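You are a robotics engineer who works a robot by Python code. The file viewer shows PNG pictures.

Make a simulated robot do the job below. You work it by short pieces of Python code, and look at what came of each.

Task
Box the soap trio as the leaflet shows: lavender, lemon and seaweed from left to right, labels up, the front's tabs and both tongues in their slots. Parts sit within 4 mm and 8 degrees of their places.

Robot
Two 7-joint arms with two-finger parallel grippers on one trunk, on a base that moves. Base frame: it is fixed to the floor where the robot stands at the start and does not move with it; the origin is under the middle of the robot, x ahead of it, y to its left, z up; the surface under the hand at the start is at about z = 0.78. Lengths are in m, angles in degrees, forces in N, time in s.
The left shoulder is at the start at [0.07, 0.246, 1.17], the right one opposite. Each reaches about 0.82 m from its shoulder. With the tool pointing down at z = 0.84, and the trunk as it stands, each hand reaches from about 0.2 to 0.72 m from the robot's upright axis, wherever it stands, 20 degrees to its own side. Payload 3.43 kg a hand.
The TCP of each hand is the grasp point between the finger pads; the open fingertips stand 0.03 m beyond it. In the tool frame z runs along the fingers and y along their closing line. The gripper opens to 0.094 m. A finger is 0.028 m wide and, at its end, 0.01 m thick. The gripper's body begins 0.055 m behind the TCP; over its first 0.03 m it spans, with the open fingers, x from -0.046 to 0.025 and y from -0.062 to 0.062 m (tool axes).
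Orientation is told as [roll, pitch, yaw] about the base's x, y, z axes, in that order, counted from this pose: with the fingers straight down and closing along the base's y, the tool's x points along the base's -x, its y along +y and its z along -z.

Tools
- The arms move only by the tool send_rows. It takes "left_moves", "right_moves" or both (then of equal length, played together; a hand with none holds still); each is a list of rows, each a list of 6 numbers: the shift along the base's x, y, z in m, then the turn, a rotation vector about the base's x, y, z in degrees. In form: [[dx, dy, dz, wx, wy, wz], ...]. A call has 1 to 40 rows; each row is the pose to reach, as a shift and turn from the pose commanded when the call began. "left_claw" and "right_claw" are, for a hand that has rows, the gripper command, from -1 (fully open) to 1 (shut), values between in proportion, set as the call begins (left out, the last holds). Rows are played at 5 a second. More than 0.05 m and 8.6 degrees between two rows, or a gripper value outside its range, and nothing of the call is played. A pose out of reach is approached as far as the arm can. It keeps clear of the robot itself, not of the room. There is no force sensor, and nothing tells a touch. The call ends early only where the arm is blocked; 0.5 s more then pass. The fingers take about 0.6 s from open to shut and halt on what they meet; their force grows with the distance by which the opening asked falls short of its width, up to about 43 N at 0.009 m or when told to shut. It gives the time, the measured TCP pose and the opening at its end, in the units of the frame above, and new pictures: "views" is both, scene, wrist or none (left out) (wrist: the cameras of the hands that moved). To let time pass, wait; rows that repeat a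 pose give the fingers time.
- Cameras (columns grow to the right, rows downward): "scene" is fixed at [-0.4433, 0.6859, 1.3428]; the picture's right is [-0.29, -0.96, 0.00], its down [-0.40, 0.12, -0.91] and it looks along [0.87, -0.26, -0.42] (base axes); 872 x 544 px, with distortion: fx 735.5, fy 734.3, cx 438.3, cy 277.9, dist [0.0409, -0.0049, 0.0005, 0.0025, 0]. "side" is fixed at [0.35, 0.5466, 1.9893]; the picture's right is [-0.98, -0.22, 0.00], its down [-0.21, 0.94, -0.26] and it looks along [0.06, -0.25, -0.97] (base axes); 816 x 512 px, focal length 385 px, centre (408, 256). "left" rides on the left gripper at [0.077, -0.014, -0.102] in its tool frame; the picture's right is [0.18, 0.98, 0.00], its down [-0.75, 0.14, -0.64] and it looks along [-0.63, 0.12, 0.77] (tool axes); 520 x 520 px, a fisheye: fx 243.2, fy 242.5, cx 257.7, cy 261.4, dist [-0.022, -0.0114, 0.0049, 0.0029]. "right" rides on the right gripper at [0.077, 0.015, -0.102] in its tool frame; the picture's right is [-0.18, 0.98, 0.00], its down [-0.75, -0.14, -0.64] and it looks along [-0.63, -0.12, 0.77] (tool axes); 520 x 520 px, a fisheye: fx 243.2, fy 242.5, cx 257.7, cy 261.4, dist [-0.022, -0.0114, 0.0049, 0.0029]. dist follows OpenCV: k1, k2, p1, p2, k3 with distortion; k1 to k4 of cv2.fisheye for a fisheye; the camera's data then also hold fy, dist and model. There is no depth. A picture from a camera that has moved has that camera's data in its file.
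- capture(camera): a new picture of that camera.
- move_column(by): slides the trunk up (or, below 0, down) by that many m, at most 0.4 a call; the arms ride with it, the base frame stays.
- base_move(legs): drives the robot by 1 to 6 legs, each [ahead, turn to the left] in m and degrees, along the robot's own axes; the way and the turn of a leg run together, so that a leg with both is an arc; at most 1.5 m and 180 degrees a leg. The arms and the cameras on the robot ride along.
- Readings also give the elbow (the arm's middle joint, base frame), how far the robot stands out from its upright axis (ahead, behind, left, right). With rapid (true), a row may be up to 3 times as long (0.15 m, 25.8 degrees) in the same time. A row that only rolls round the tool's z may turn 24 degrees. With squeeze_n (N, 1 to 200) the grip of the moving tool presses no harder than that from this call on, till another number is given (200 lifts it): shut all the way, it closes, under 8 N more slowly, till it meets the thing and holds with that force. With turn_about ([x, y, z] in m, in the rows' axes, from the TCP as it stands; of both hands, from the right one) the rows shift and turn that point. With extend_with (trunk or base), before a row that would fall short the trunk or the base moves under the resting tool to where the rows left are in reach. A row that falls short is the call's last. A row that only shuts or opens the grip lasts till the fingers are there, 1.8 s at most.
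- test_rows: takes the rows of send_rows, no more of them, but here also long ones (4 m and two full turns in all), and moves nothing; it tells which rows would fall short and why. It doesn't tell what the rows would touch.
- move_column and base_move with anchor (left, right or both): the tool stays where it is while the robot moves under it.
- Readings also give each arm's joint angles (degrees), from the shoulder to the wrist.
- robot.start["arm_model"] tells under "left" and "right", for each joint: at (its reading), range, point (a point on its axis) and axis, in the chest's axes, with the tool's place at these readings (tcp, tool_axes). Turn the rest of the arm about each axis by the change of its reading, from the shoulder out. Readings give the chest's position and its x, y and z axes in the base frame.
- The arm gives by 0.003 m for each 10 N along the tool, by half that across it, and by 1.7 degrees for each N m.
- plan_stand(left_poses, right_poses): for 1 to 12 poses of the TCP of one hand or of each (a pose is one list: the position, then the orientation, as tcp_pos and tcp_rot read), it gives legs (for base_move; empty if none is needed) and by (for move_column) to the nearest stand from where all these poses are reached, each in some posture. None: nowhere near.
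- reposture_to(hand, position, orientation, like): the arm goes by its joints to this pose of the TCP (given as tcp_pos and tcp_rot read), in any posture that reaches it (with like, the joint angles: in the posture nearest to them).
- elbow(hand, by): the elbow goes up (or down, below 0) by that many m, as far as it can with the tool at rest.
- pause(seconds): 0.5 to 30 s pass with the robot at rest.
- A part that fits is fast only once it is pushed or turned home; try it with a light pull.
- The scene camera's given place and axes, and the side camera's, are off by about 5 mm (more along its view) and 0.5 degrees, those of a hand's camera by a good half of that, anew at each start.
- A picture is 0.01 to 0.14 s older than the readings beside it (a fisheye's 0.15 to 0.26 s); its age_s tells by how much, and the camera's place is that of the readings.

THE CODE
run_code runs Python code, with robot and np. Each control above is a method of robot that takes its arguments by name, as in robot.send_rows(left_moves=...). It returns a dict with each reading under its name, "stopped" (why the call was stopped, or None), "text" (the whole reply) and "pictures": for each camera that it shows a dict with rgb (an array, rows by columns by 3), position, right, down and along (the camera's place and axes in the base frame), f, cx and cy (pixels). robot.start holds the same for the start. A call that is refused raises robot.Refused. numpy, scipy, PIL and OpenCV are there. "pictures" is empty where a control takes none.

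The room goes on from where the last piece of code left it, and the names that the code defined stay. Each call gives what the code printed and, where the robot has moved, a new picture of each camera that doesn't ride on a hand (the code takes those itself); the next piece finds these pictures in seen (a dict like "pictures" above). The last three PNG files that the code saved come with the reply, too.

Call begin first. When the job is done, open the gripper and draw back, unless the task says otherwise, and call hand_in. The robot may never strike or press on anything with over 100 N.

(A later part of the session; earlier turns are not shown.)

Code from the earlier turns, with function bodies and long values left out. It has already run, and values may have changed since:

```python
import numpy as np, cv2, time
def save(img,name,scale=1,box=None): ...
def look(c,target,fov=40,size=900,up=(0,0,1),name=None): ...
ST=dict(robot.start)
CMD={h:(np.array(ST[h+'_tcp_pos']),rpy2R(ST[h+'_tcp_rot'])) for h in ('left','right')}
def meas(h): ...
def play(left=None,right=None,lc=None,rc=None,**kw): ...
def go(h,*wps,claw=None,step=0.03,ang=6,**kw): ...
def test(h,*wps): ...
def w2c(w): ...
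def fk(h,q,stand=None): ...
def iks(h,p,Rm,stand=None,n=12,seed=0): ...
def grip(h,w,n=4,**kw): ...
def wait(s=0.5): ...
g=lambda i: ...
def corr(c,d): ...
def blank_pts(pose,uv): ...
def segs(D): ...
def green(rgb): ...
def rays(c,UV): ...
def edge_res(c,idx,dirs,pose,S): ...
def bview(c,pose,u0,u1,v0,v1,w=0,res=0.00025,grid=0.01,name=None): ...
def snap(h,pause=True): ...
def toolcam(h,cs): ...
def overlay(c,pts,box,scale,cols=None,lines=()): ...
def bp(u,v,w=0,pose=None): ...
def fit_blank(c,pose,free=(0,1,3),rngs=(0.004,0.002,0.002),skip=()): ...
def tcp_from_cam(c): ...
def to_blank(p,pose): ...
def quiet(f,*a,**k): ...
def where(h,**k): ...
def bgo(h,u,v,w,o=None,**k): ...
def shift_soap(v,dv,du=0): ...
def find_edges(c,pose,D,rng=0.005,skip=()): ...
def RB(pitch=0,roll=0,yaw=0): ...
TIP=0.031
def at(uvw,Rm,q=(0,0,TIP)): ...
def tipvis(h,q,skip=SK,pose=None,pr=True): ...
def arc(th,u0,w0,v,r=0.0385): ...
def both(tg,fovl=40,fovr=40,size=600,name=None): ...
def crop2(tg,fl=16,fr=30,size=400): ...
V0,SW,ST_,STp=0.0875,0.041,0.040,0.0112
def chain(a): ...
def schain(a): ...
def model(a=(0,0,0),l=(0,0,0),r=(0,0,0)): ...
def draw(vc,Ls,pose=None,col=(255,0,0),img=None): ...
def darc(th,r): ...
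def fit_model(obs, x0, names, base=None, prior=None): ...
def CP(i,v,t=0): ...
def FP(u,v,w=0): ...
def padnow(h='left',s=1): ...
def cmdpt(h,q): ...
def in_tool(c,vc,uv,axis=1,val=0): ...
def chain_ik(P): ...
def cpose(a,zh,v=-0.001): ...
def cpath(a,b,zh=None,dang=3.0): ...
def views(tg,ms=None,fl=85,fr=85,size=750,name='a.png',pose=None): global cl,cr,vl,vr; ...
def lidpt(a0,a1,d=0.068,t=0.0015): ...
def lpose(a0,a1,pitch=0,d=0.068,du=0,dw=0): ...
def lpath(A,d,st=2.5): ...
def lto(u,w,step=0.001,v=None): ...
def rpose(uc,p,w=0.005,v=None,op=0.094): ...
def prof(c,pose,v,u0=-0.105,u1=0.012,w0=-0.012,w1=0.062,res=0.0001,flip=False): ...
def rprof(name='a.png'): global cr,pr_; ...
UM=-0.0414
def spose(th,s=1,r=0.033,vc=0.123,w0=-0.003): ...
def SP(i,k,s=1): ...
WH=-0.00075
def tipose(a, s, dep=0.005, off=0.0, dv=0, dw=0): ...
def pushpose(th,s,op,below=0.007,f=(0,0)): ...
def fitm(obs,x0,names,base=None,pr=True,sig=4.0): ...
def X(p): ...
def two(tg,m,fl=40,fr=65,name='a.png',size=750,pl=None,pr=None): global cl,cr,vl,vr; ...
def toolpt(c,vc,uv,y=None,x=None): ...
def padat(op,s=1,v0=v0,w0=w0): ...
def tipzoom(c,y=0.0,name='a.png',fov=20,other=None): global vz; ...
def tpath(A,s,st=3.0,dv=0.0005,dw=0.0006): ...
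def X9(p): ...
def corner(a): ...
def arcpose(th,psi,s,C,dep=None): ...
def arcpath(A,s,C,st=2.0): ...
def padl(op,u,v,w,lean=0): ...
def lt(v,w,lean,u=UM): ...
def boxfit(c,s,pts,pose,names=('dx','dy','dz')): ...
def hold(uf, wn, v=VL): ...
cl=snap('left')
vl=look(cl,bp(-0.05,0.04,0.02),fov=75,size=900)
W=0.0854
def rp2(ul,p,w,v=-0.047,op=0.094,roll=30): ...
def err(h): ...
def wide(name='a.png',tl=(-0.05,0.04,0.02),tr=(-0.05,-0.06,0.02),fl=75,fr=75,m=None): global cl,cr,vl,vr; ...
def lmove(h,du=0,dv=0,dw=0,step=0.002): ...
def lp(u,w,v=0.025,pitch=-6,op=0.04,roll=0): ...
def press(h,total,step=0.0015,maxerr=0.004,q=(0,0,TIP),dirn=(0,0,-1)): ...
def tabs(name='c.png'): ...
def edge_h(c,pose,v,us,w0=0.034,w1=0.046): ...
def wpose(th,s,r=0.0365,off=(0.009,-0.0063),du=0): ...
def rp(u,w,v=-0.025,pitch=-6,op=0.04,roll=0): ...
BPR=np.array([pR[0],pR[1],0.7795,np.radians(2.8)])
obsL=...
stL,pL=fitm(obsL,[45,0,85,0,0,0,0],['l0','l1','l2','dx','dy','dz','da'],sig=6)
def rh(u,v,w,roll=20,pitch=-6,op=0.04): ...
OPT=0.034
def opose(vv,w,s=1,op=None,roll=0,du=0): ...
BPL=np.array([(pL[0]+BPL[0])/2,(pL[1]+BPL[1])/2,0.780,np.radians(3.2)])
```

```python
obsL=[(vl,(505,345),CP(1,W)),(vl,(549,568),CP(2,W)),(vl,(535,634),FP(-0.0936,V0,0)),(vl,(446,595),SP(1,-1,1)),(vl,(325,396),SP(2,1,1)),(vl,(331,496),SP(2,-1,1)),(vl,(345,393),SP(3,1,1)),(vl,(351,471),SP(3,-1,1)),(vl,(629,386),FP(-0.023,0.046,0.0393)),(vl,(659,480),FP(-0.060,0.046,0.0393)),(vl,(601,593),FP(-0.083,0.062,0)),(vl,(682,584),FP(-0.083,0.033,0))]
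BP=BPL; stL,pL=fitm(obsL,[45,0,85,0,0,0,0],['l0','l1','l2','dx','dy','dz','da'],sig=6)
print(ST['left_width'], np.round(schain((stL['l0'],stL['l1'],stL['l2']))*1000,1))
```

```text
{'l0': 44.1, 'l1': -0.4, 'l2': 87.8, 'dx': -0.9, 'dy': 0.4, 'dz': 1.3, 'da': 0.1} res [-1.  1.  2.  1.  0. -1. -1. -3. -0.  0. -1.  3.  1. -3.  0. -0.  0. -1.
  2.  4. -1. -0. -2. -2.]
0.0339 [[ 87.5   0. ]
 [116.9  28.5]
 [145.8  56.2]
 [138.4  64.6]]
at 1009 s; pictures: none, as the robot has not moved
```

```python
BPL=np.array([pL[0]+0.0004,pL[1],0.7805,pL[3]]); BP=BPL
def sweep(th,s=1,below=0.009,du=0.001):
    t=np.radians(th); return opose(V0+0.081*np.cos(t)+0.001,WH+0.081*np.sin(t)-below,s,du=du)
go('left',opose(0.154,0.046,du=0.001),step=0.006)
play(left=[sweep(t) for t in np.arange(42,88.1,2)])
print(err('left'),err('right'))
wide(tl=(-0.04,0.07,0.045),tr=(-0.04,0.05,0.05),fl=60,fr=50)
```

```text
[-1.9  1.2  1.3] [1.9 0.5 2.4]
at 1016 s; pictures: scene, side, a.png
```

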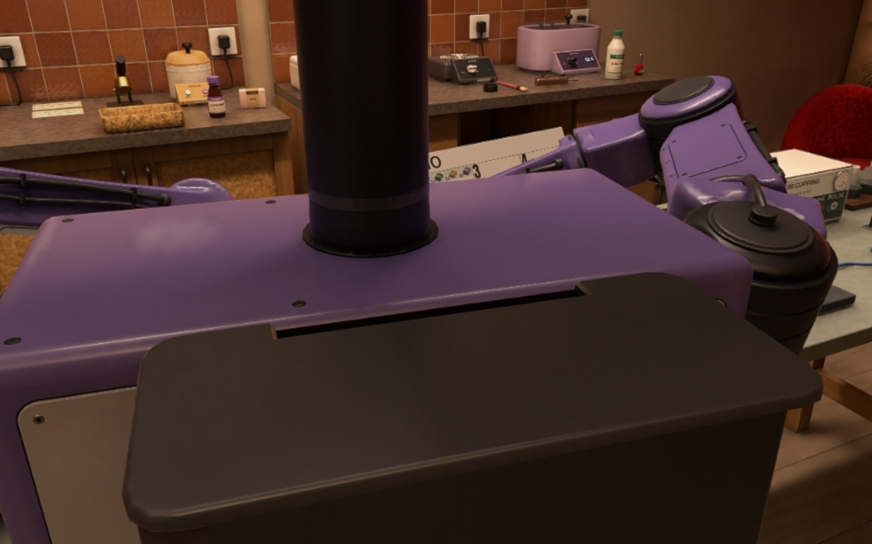

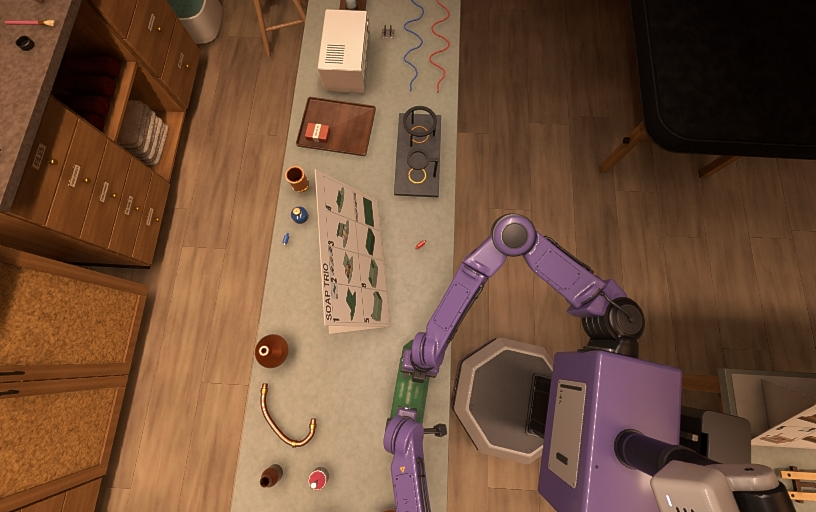

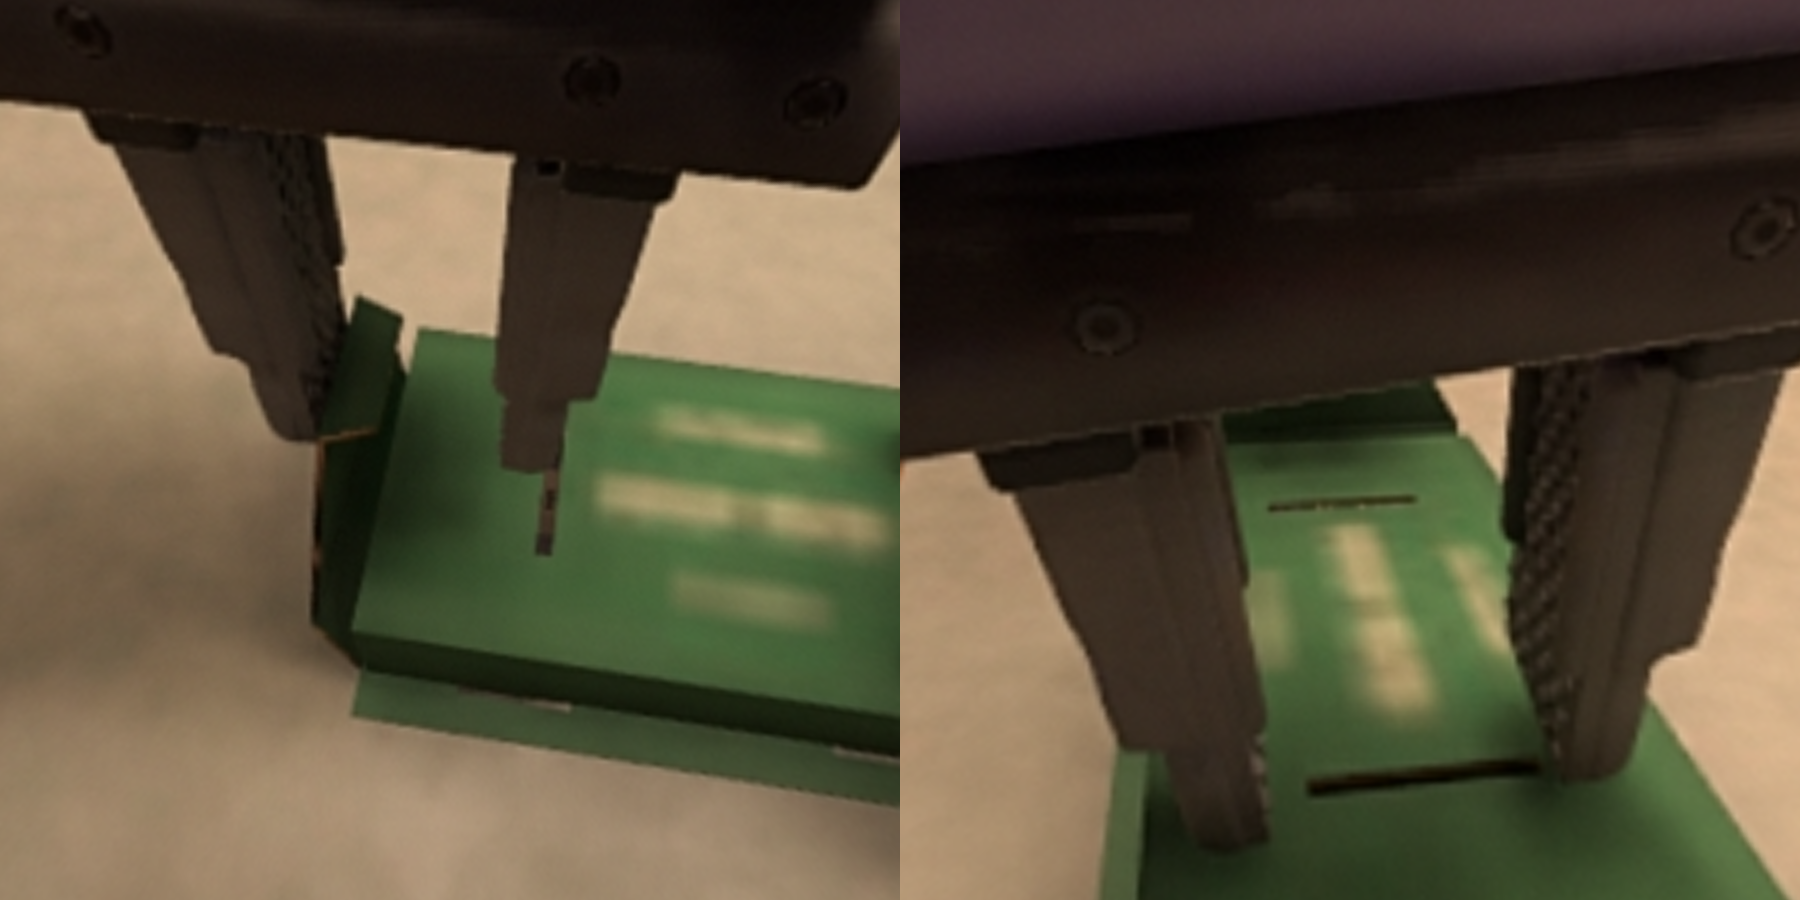

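```python
def tong(ph,sl=0.029,s=1,H=(0.0865,0.0402),dw=0,dv=0,du=0.0015,op=None,roll=0):
    p=np.radians(ph); return opose(H[0]-sl*np.cos(p)+0.0009*np.sin(p)+dv,H[1]+sl*np.sin(p)+0.0009*np.cos(p)+dw,s,du=du,op=op,roll=roll)
play(left=[tong(p,sl=0.030-0.003*(92-p)/60,dw=-0.001,dv=-0.001) for p in np.arange(92,31.9,-3)])
print(err('left'),err('right'),np.round(to_blank(meas('left')[0]+meas('left')[1]@np.array([0,OPT/2,TIP]),BP)*1000,1))
wide(tl=(-0.045,0.06,0.04),tr=(-0.04,0.05,0.045),fl=45,fr=30)
```

```text
[-0.3  0.6  1.3] [1.8 0.5 2.4] [-40.1  63.7  55.6]
at 1021 s; pictures: scene, side, a.png
```

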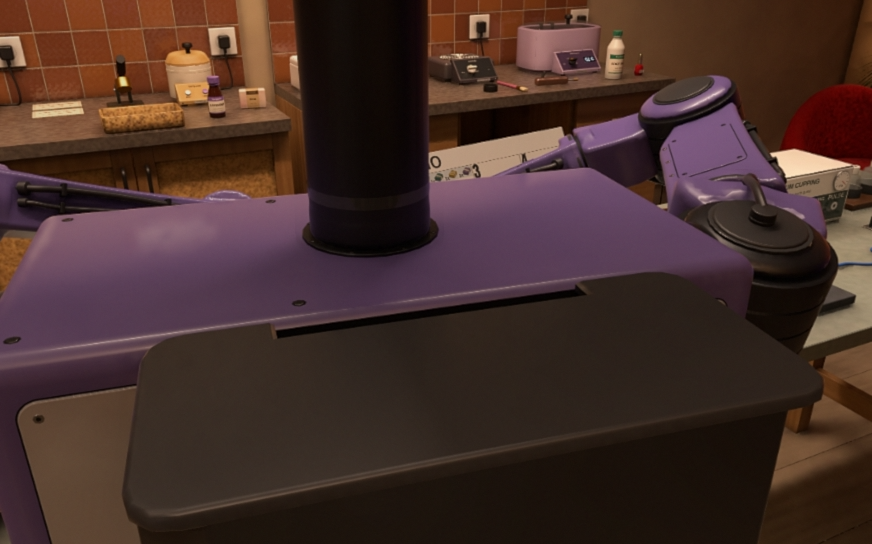

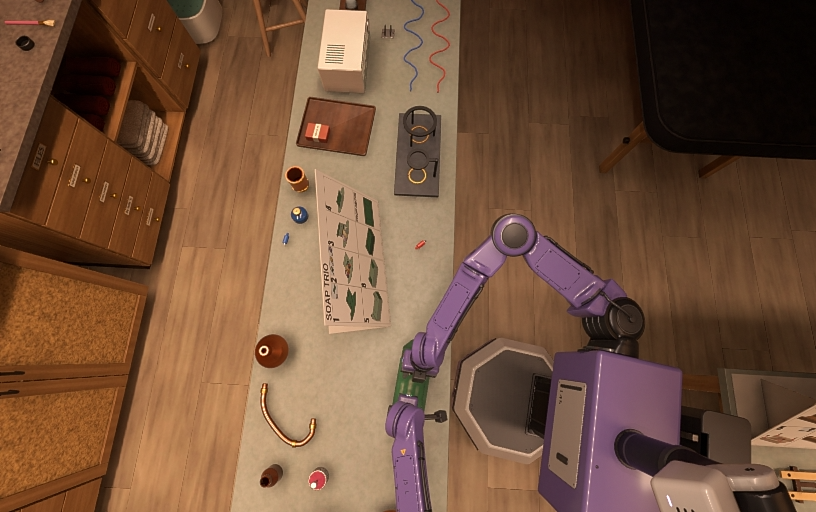

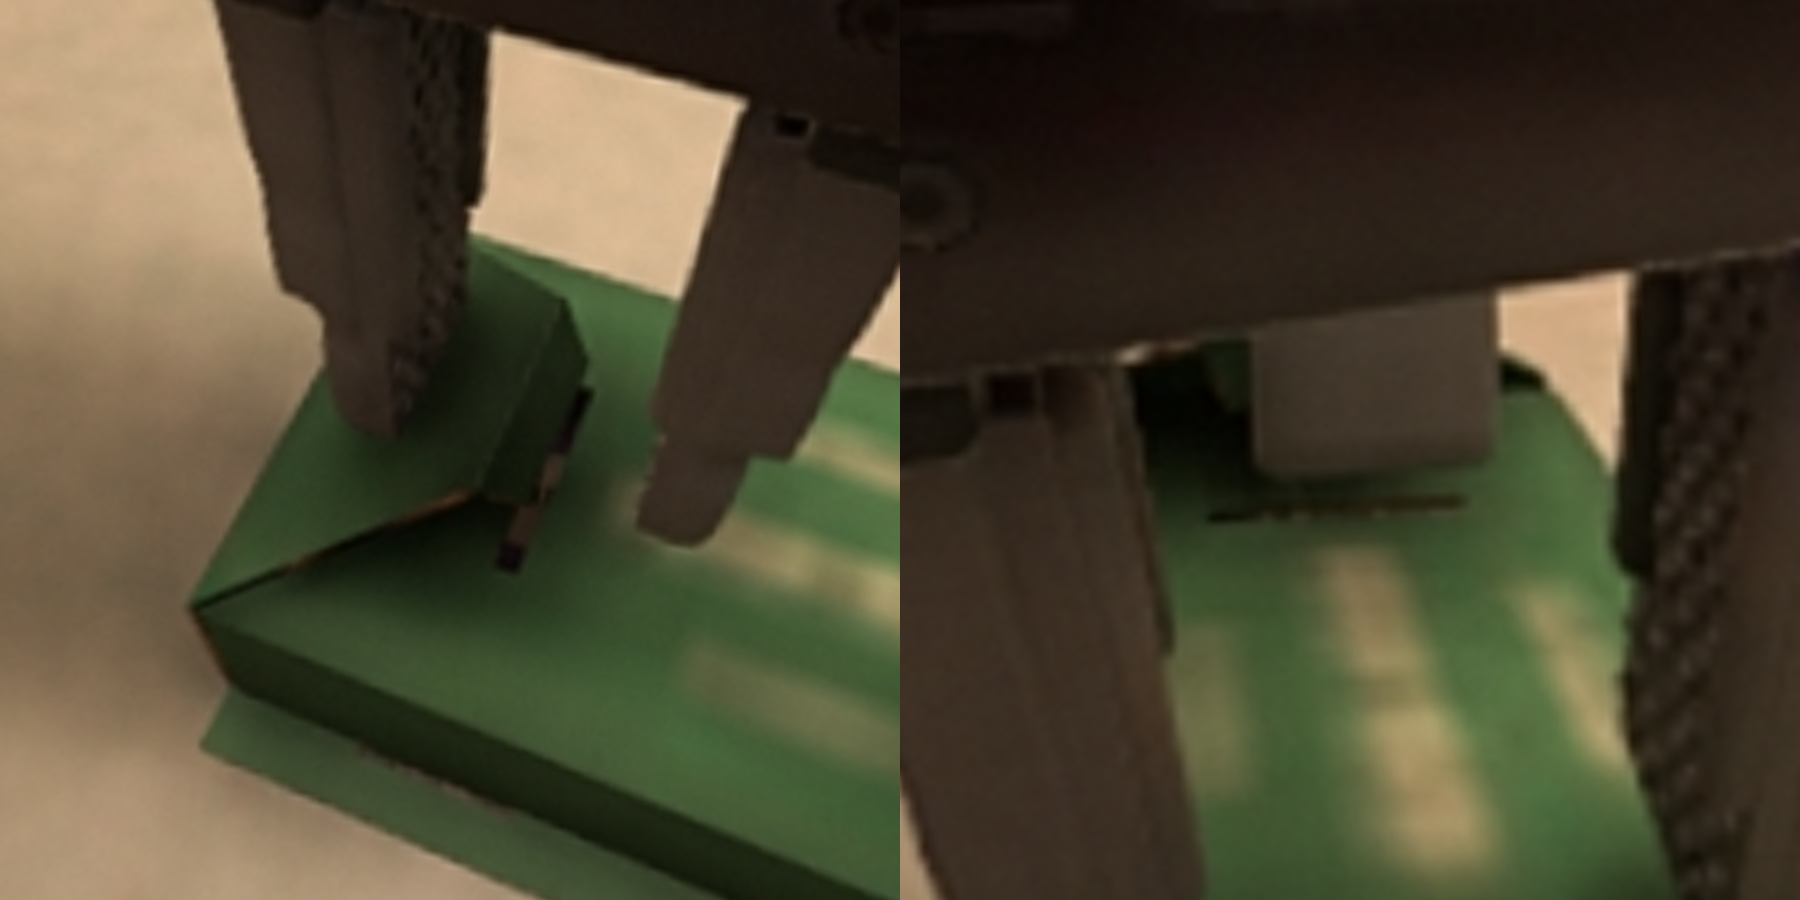

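```python
def pe(h='left',s=1,op=None):
    op=OPT if op is None else op
    return np.round(to_blank(meas(h)[0]+meas(h)[1]@np.array([0,s*op/2,TIP]),BP)*1000,1)
lmove('left',dw=-0.006,dv=-0.0005,step=0.001)
print(err('left'),pe())
wide(tl=(-0.045,0.06,0.04),tr=(-0.04,0.05,0.045),fl=45,fr=30)
z=look(cl,bp(-0.047,0.047,0.042),fov=18,size=900); save(z['rgb'],'b.png')
```

```text
[-0.1  1.5  0.9] [-39.8  64.   49.2]
at 1024 s; pictures: scene, side, a.png, b.png
```

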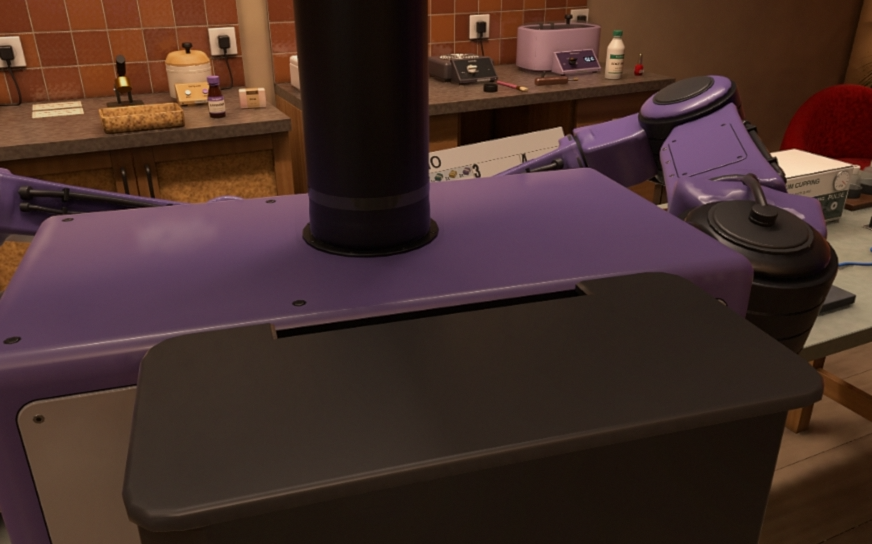

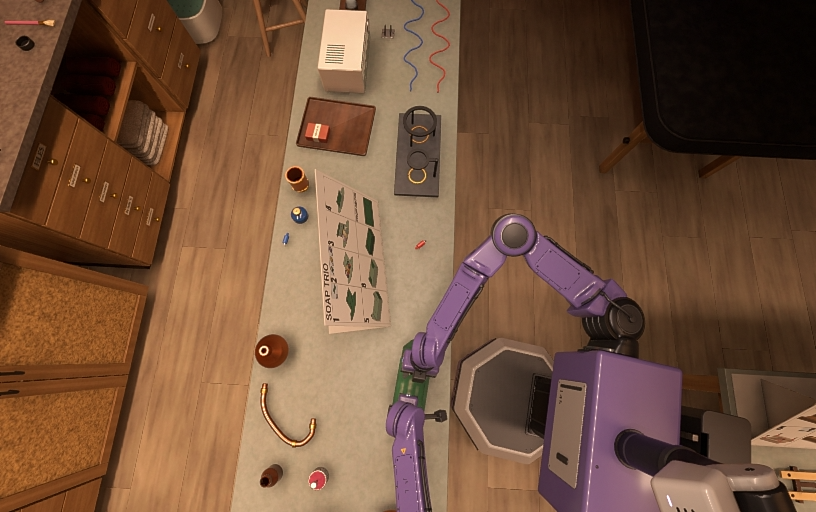

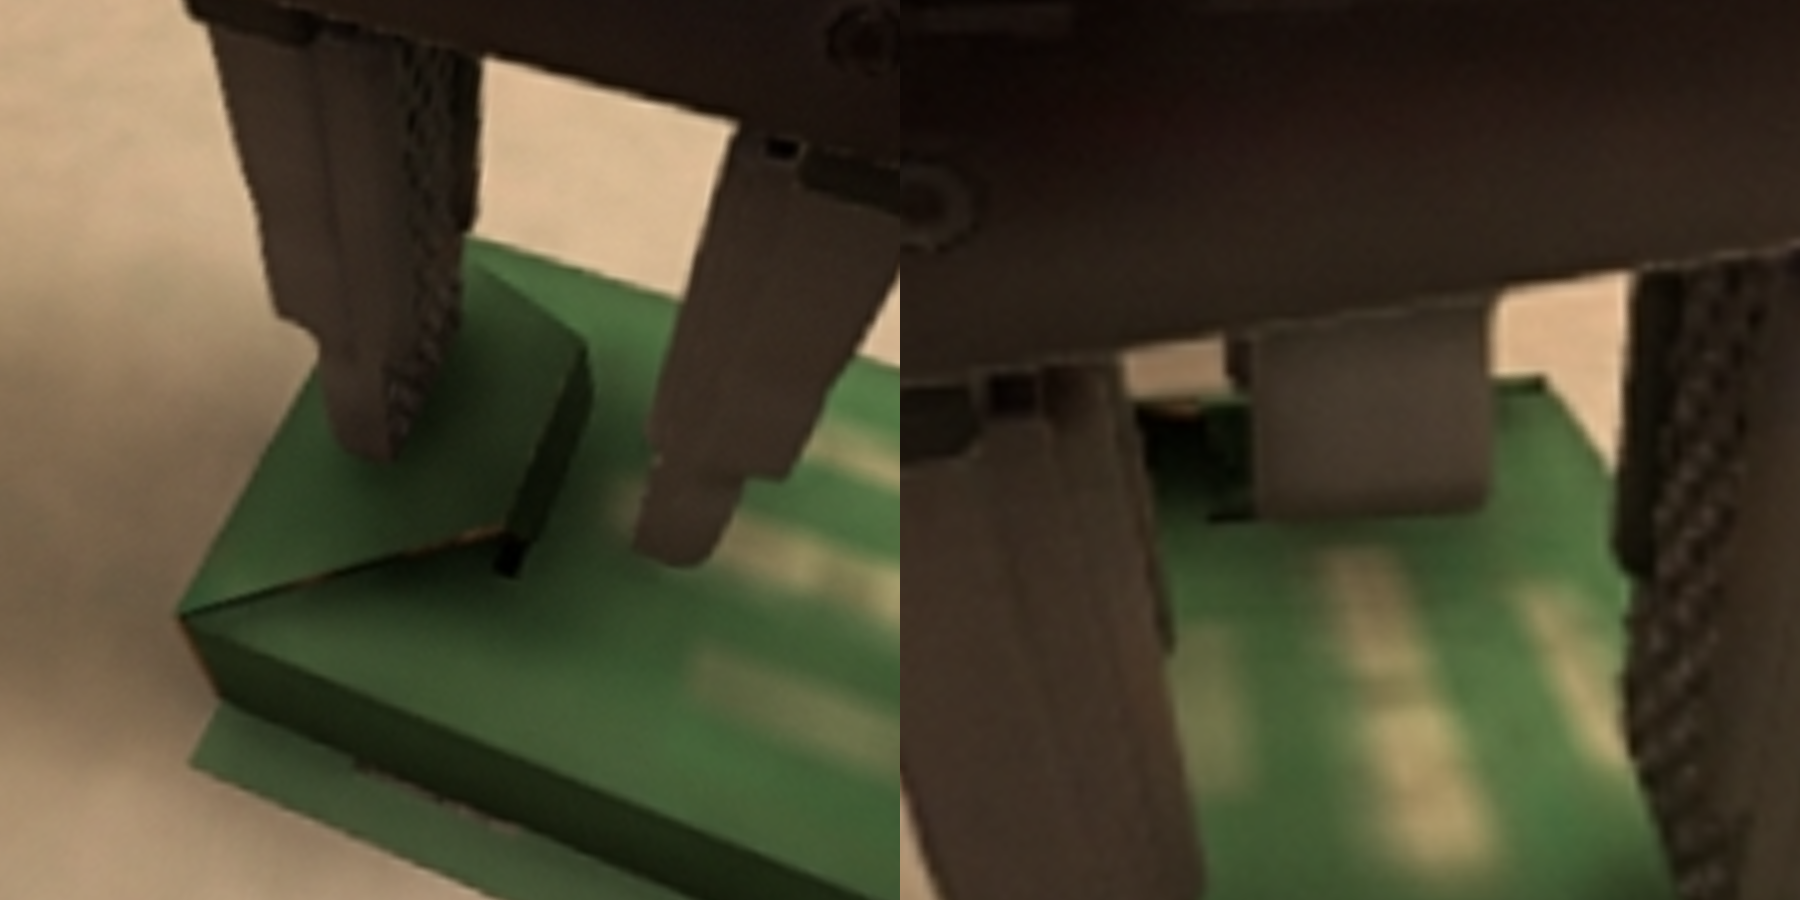

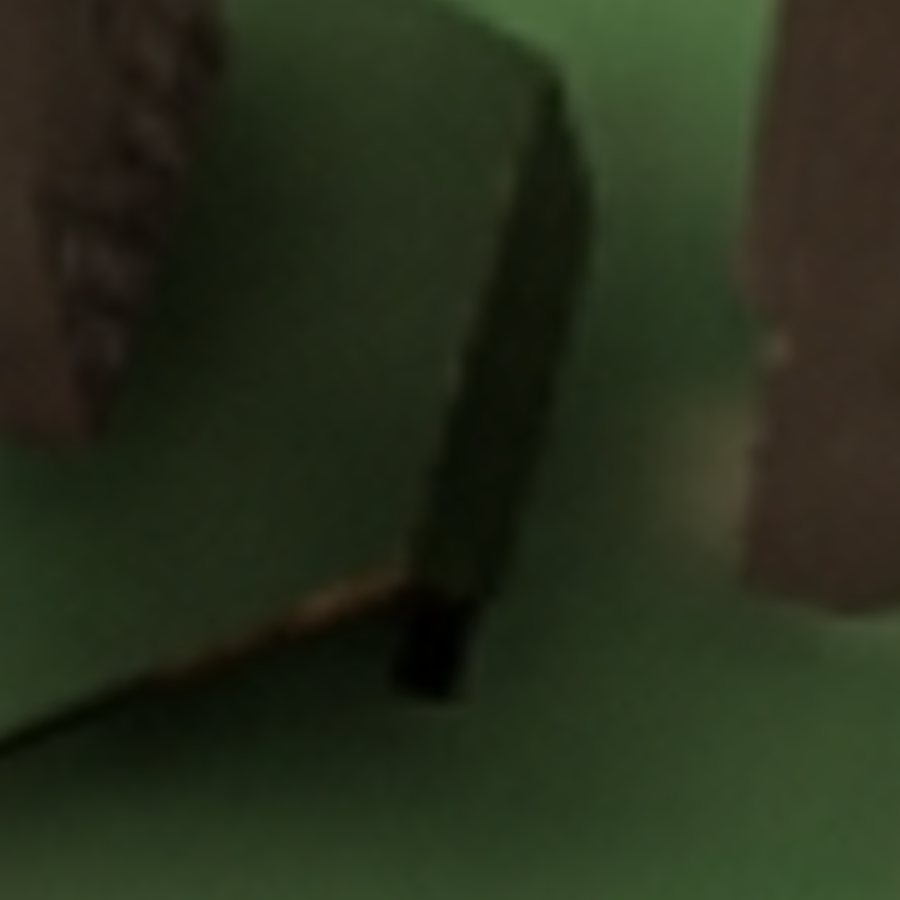

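```python
def zoomslot(c,s=1,name='b.png',gain=1.8):
    z=look(c,bp(-0.047,s*0.047,0.042),fov=18,size=900); save(np.clip(z['rgb'].astype(float)*gain,0,255).astype(np.uint8),name); return z
lmove('left',dw=-0.0012,dv=0.0025,step=0.0007)
print(err('left'),pe())
wide(tl=(-0.045,0.06,0.04),tr=(-0.04,0.05,0.045),fl=45,fr=30)
z=zoomslot(cl)
```

```text
[0.1 1.4 2.7] [-39.6  66.4  49.8]
at 1025 s; pictures: scene, side, a.png, b.png
```

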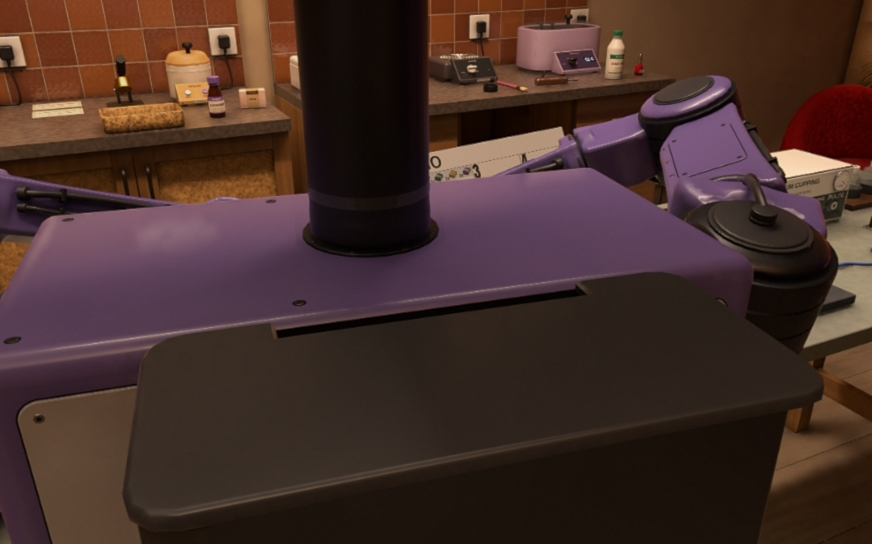

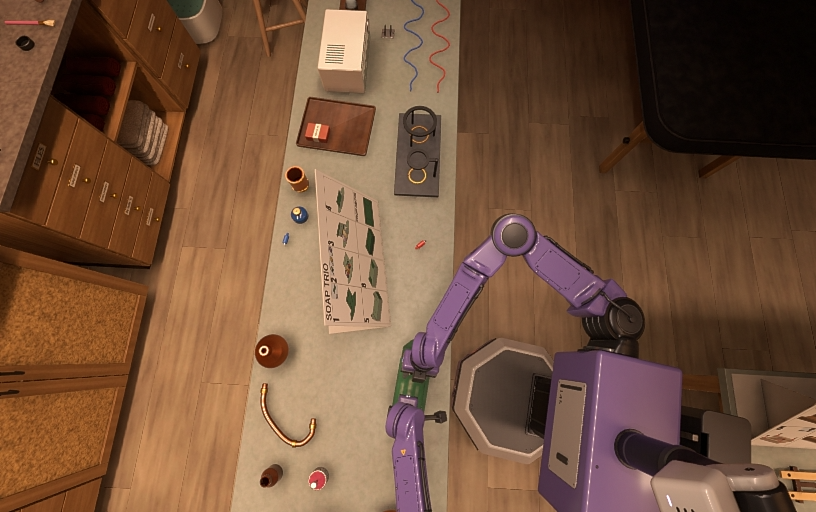

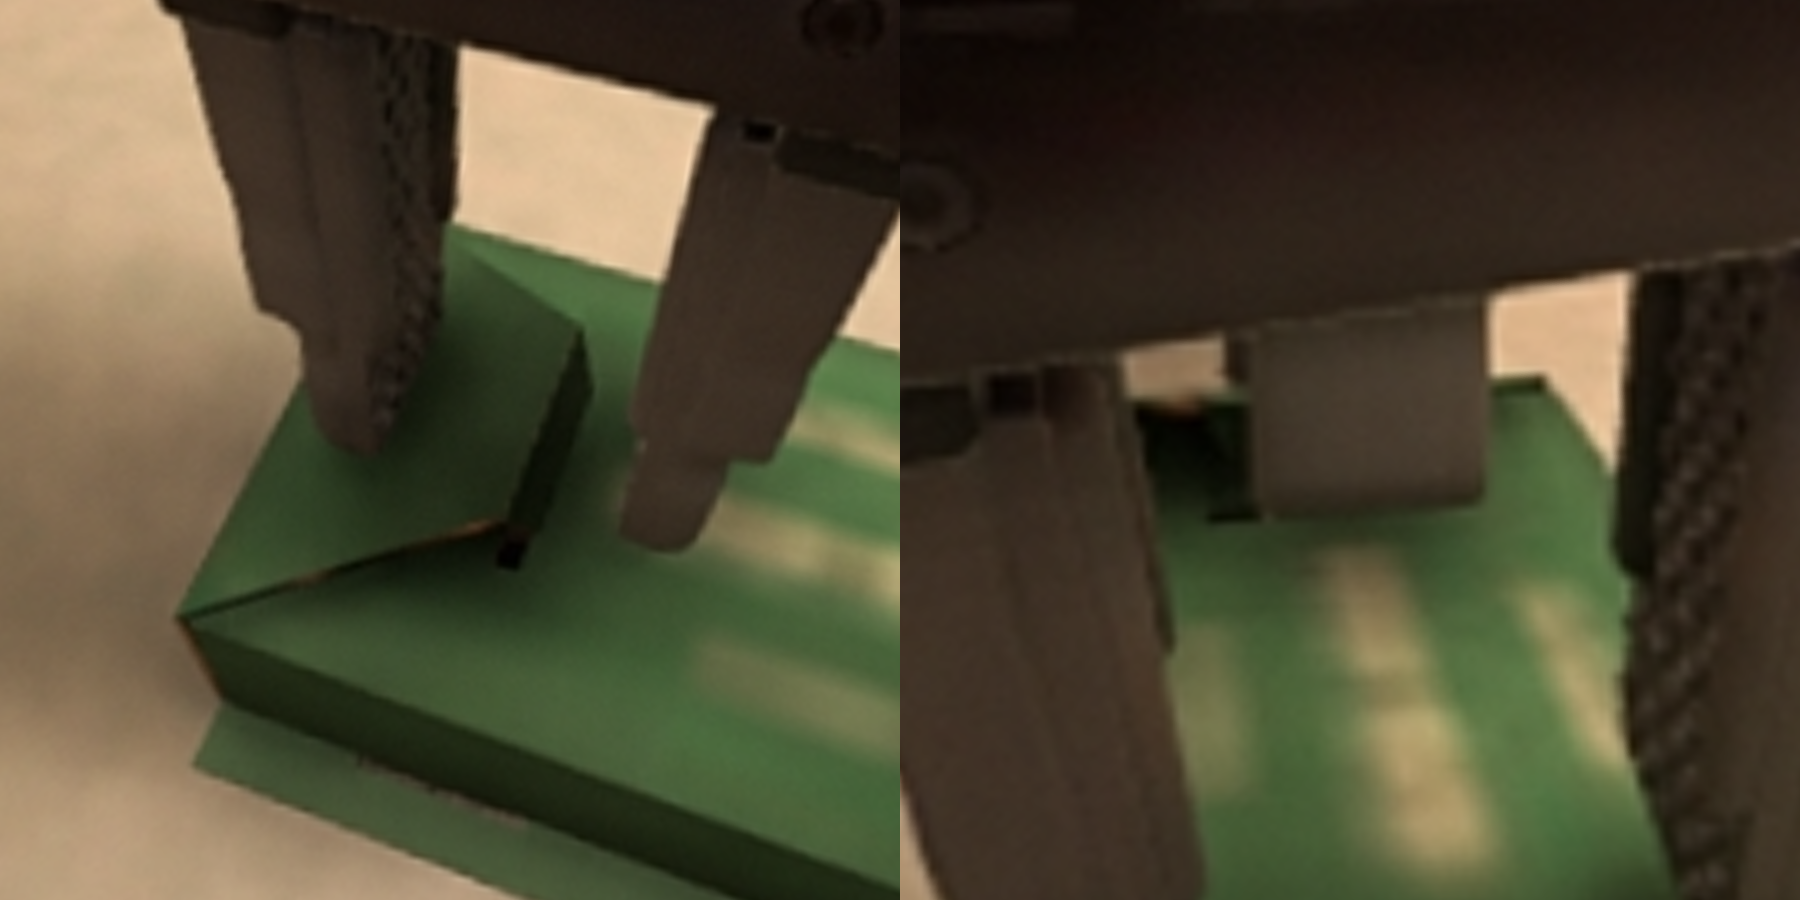

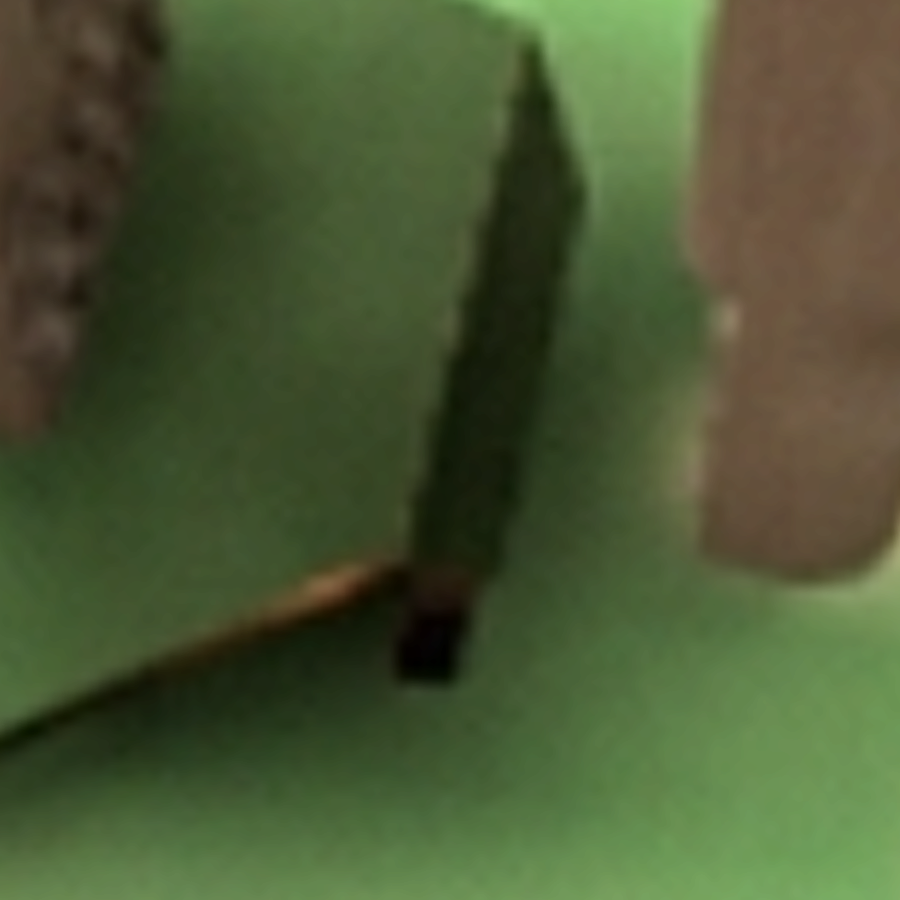

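```python
obsL=[(vl,(178,617),SP(1,-1,1)),(vl,(507,523),SP(2,-1,1)),(vl,(581,331),SP(2,1,1)),(vl,(592,392),SP(3,1,1)),(vl,(534,531),SP(3,-1,1)),(vl,(508,568),FP(-0.060,0.046,0.0393)),(vl,(193,765),FP(-0.0936,V0,0)),(vl,(221,698),CP(3,W)),(vl,(452,223),CP(1,W))]
BP=BPL; stL,pL=fitm(obsL,[91,68,85,0,0,0],['l0','l1','l2','dx','dy','dz'],sig=3)
print(np.round(schain((stL['l0'],stL['l1'],stL['l2']))*1000,1))
p0,R_=CMD['left']; dvv=bp(0,1,0)-bp(0,0,0)
OPT=0.021
ps=[(p0+dvv*0.0065*k/4,R_) for k in (1,2,3,4,4,4,4,4)]
play(left=ps,lc=w2c(OPT),squeeze_n=5)
print(ST['left_width'],err('left'),pe(),pe(s=-1))
wide(tl=(-0.045,0.06,0.04),tr=(-0.04,0.05,0.045),fl=45,fr=30)
z=zoomslot(cl)
```

```text
{'l0': 90.2, 'l1': 73.7, 'l2': 86.8, 'dx': -1.5, 'dy': -2.4, 'dz': 1.7} res [  4.  -3.  -1.  -2.  -1.  -4.  -4.   2.   2.   6.  10.   9.   9.   2.
  22.   1. -44. -14.]
[[87.5  0. ]
 [87.4 41. ]
 [49.  52.1]
 [45.3 41.5]]
0.022 [-0.1  0.4  2.5] [-39.9  65.5  49.6] [-39.9  44.5  49.6]
at 1027 s; pictures: scene, side, a.png, b.png
```

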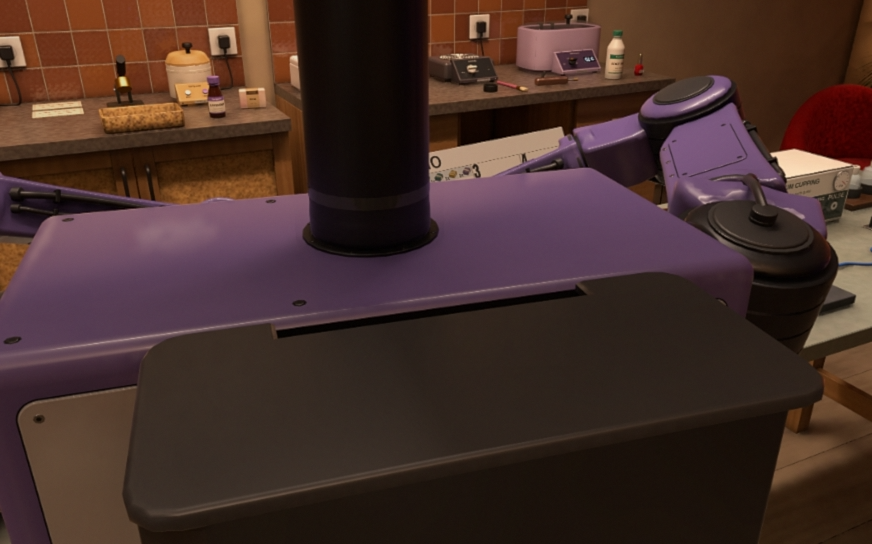

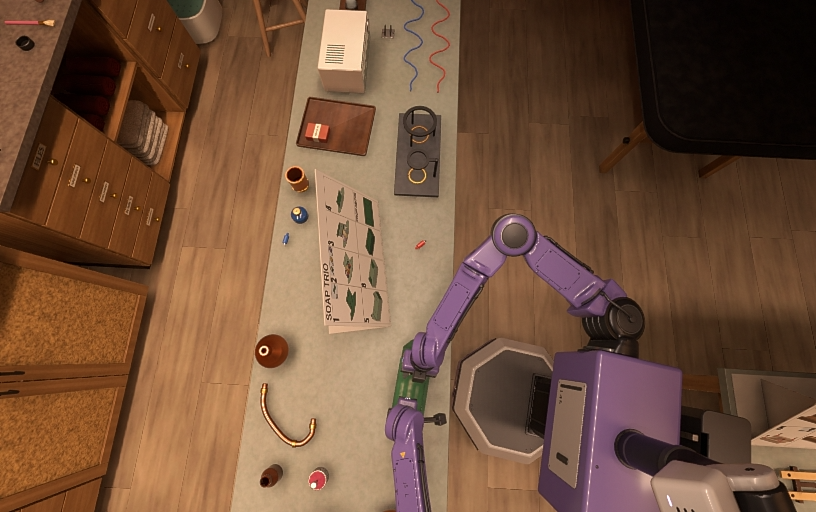

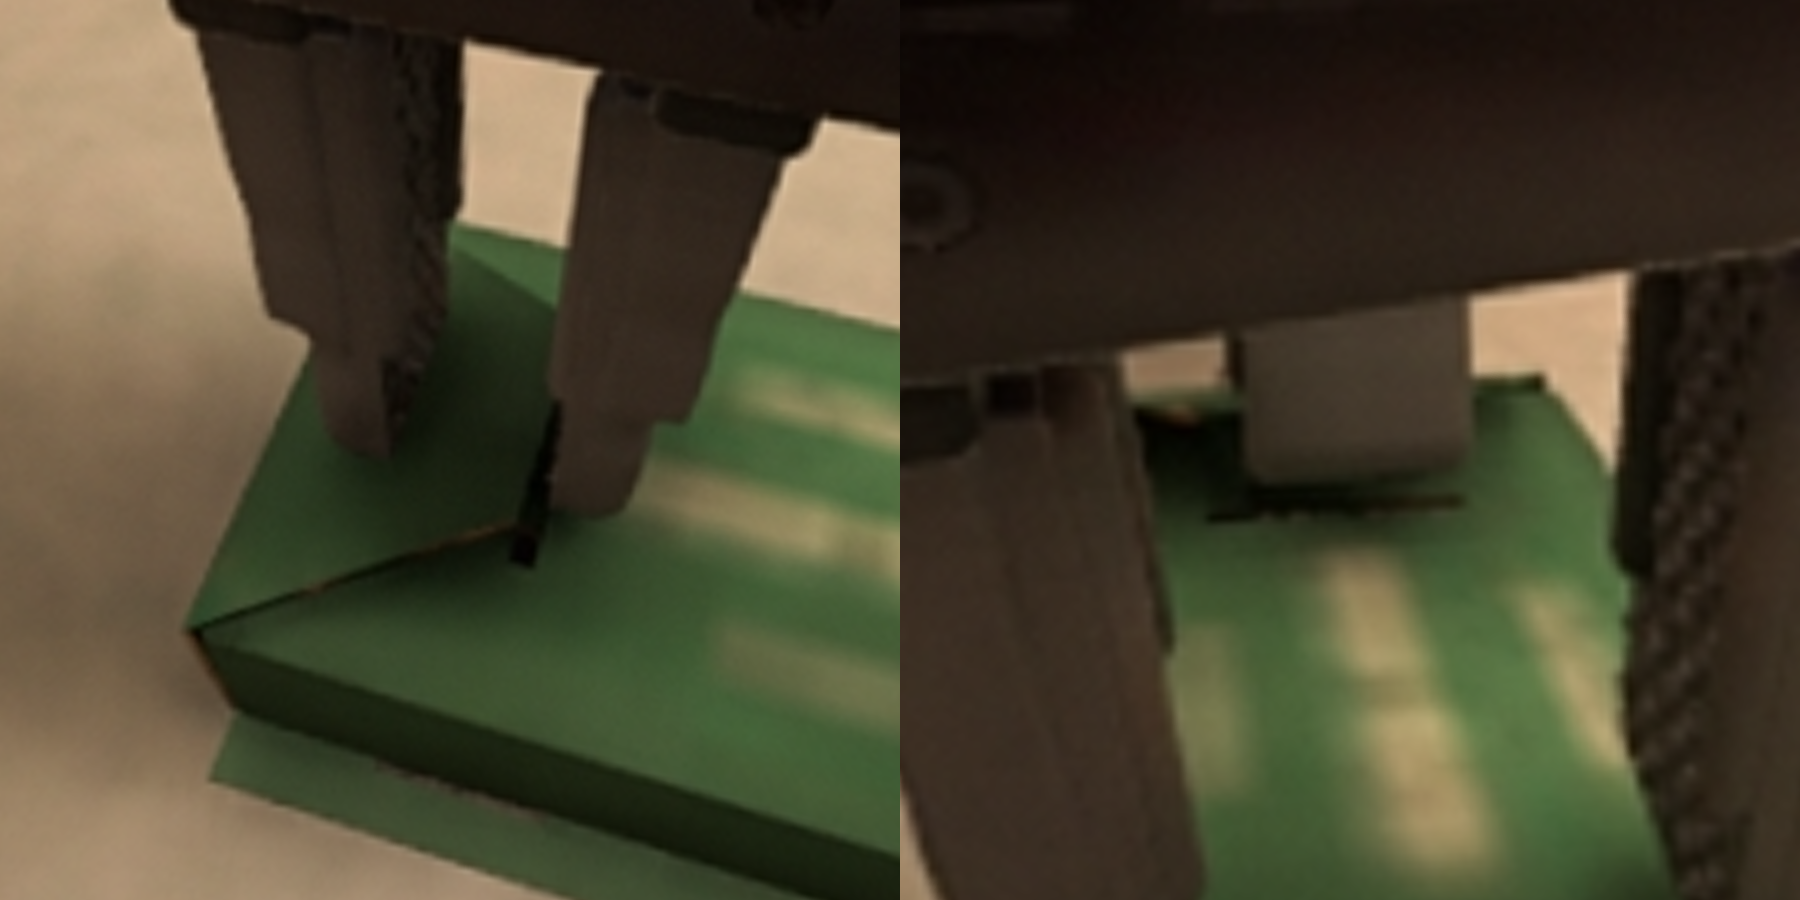

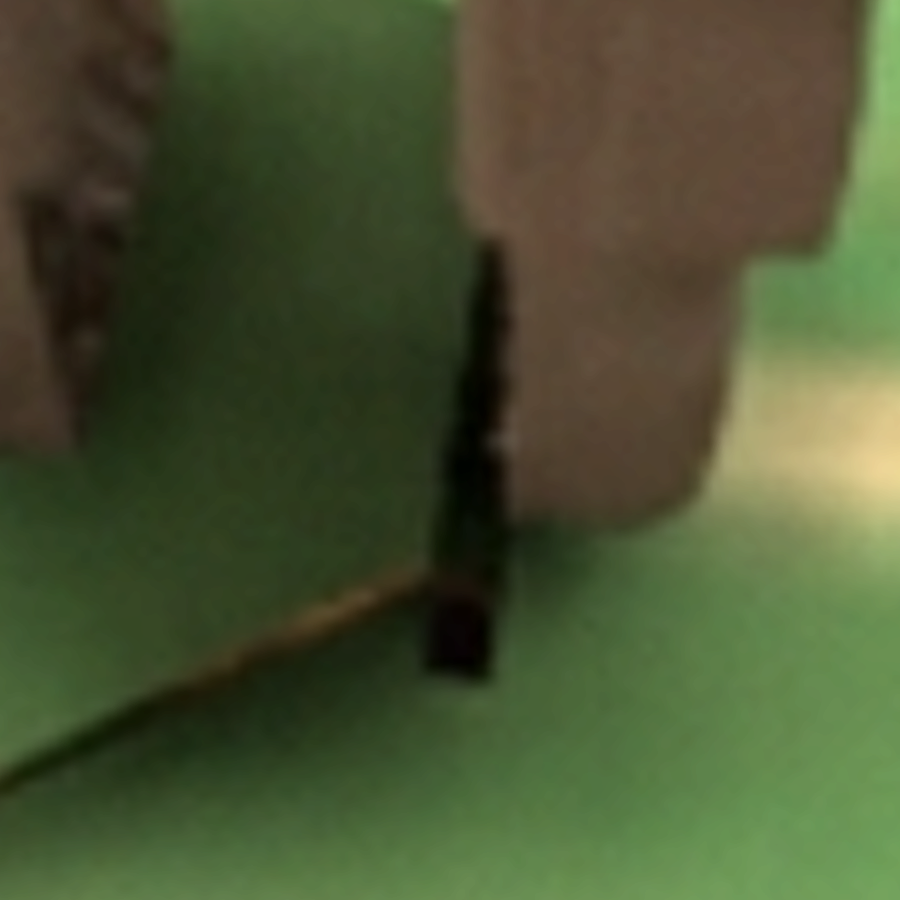

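```python
OPT=0.017
grip('left',OPT,n=5,squeeze_n=5)
print(ST['left_width'],err('left'),pe(),pe(s=-1))
wide(tl=(-0.045,0.06,0.04),tr=(-0.04,0.05,0.045),fl=45,fr=30)
z=zoomslot(cl,gain=2.5)
```

```text
0.018 [-1.1  1.   2.5] [-40.8  64.2  49.6] [-40.9  47.2  49.6]
at 1029 s; pictures: scene, side, a.png, b.png
```

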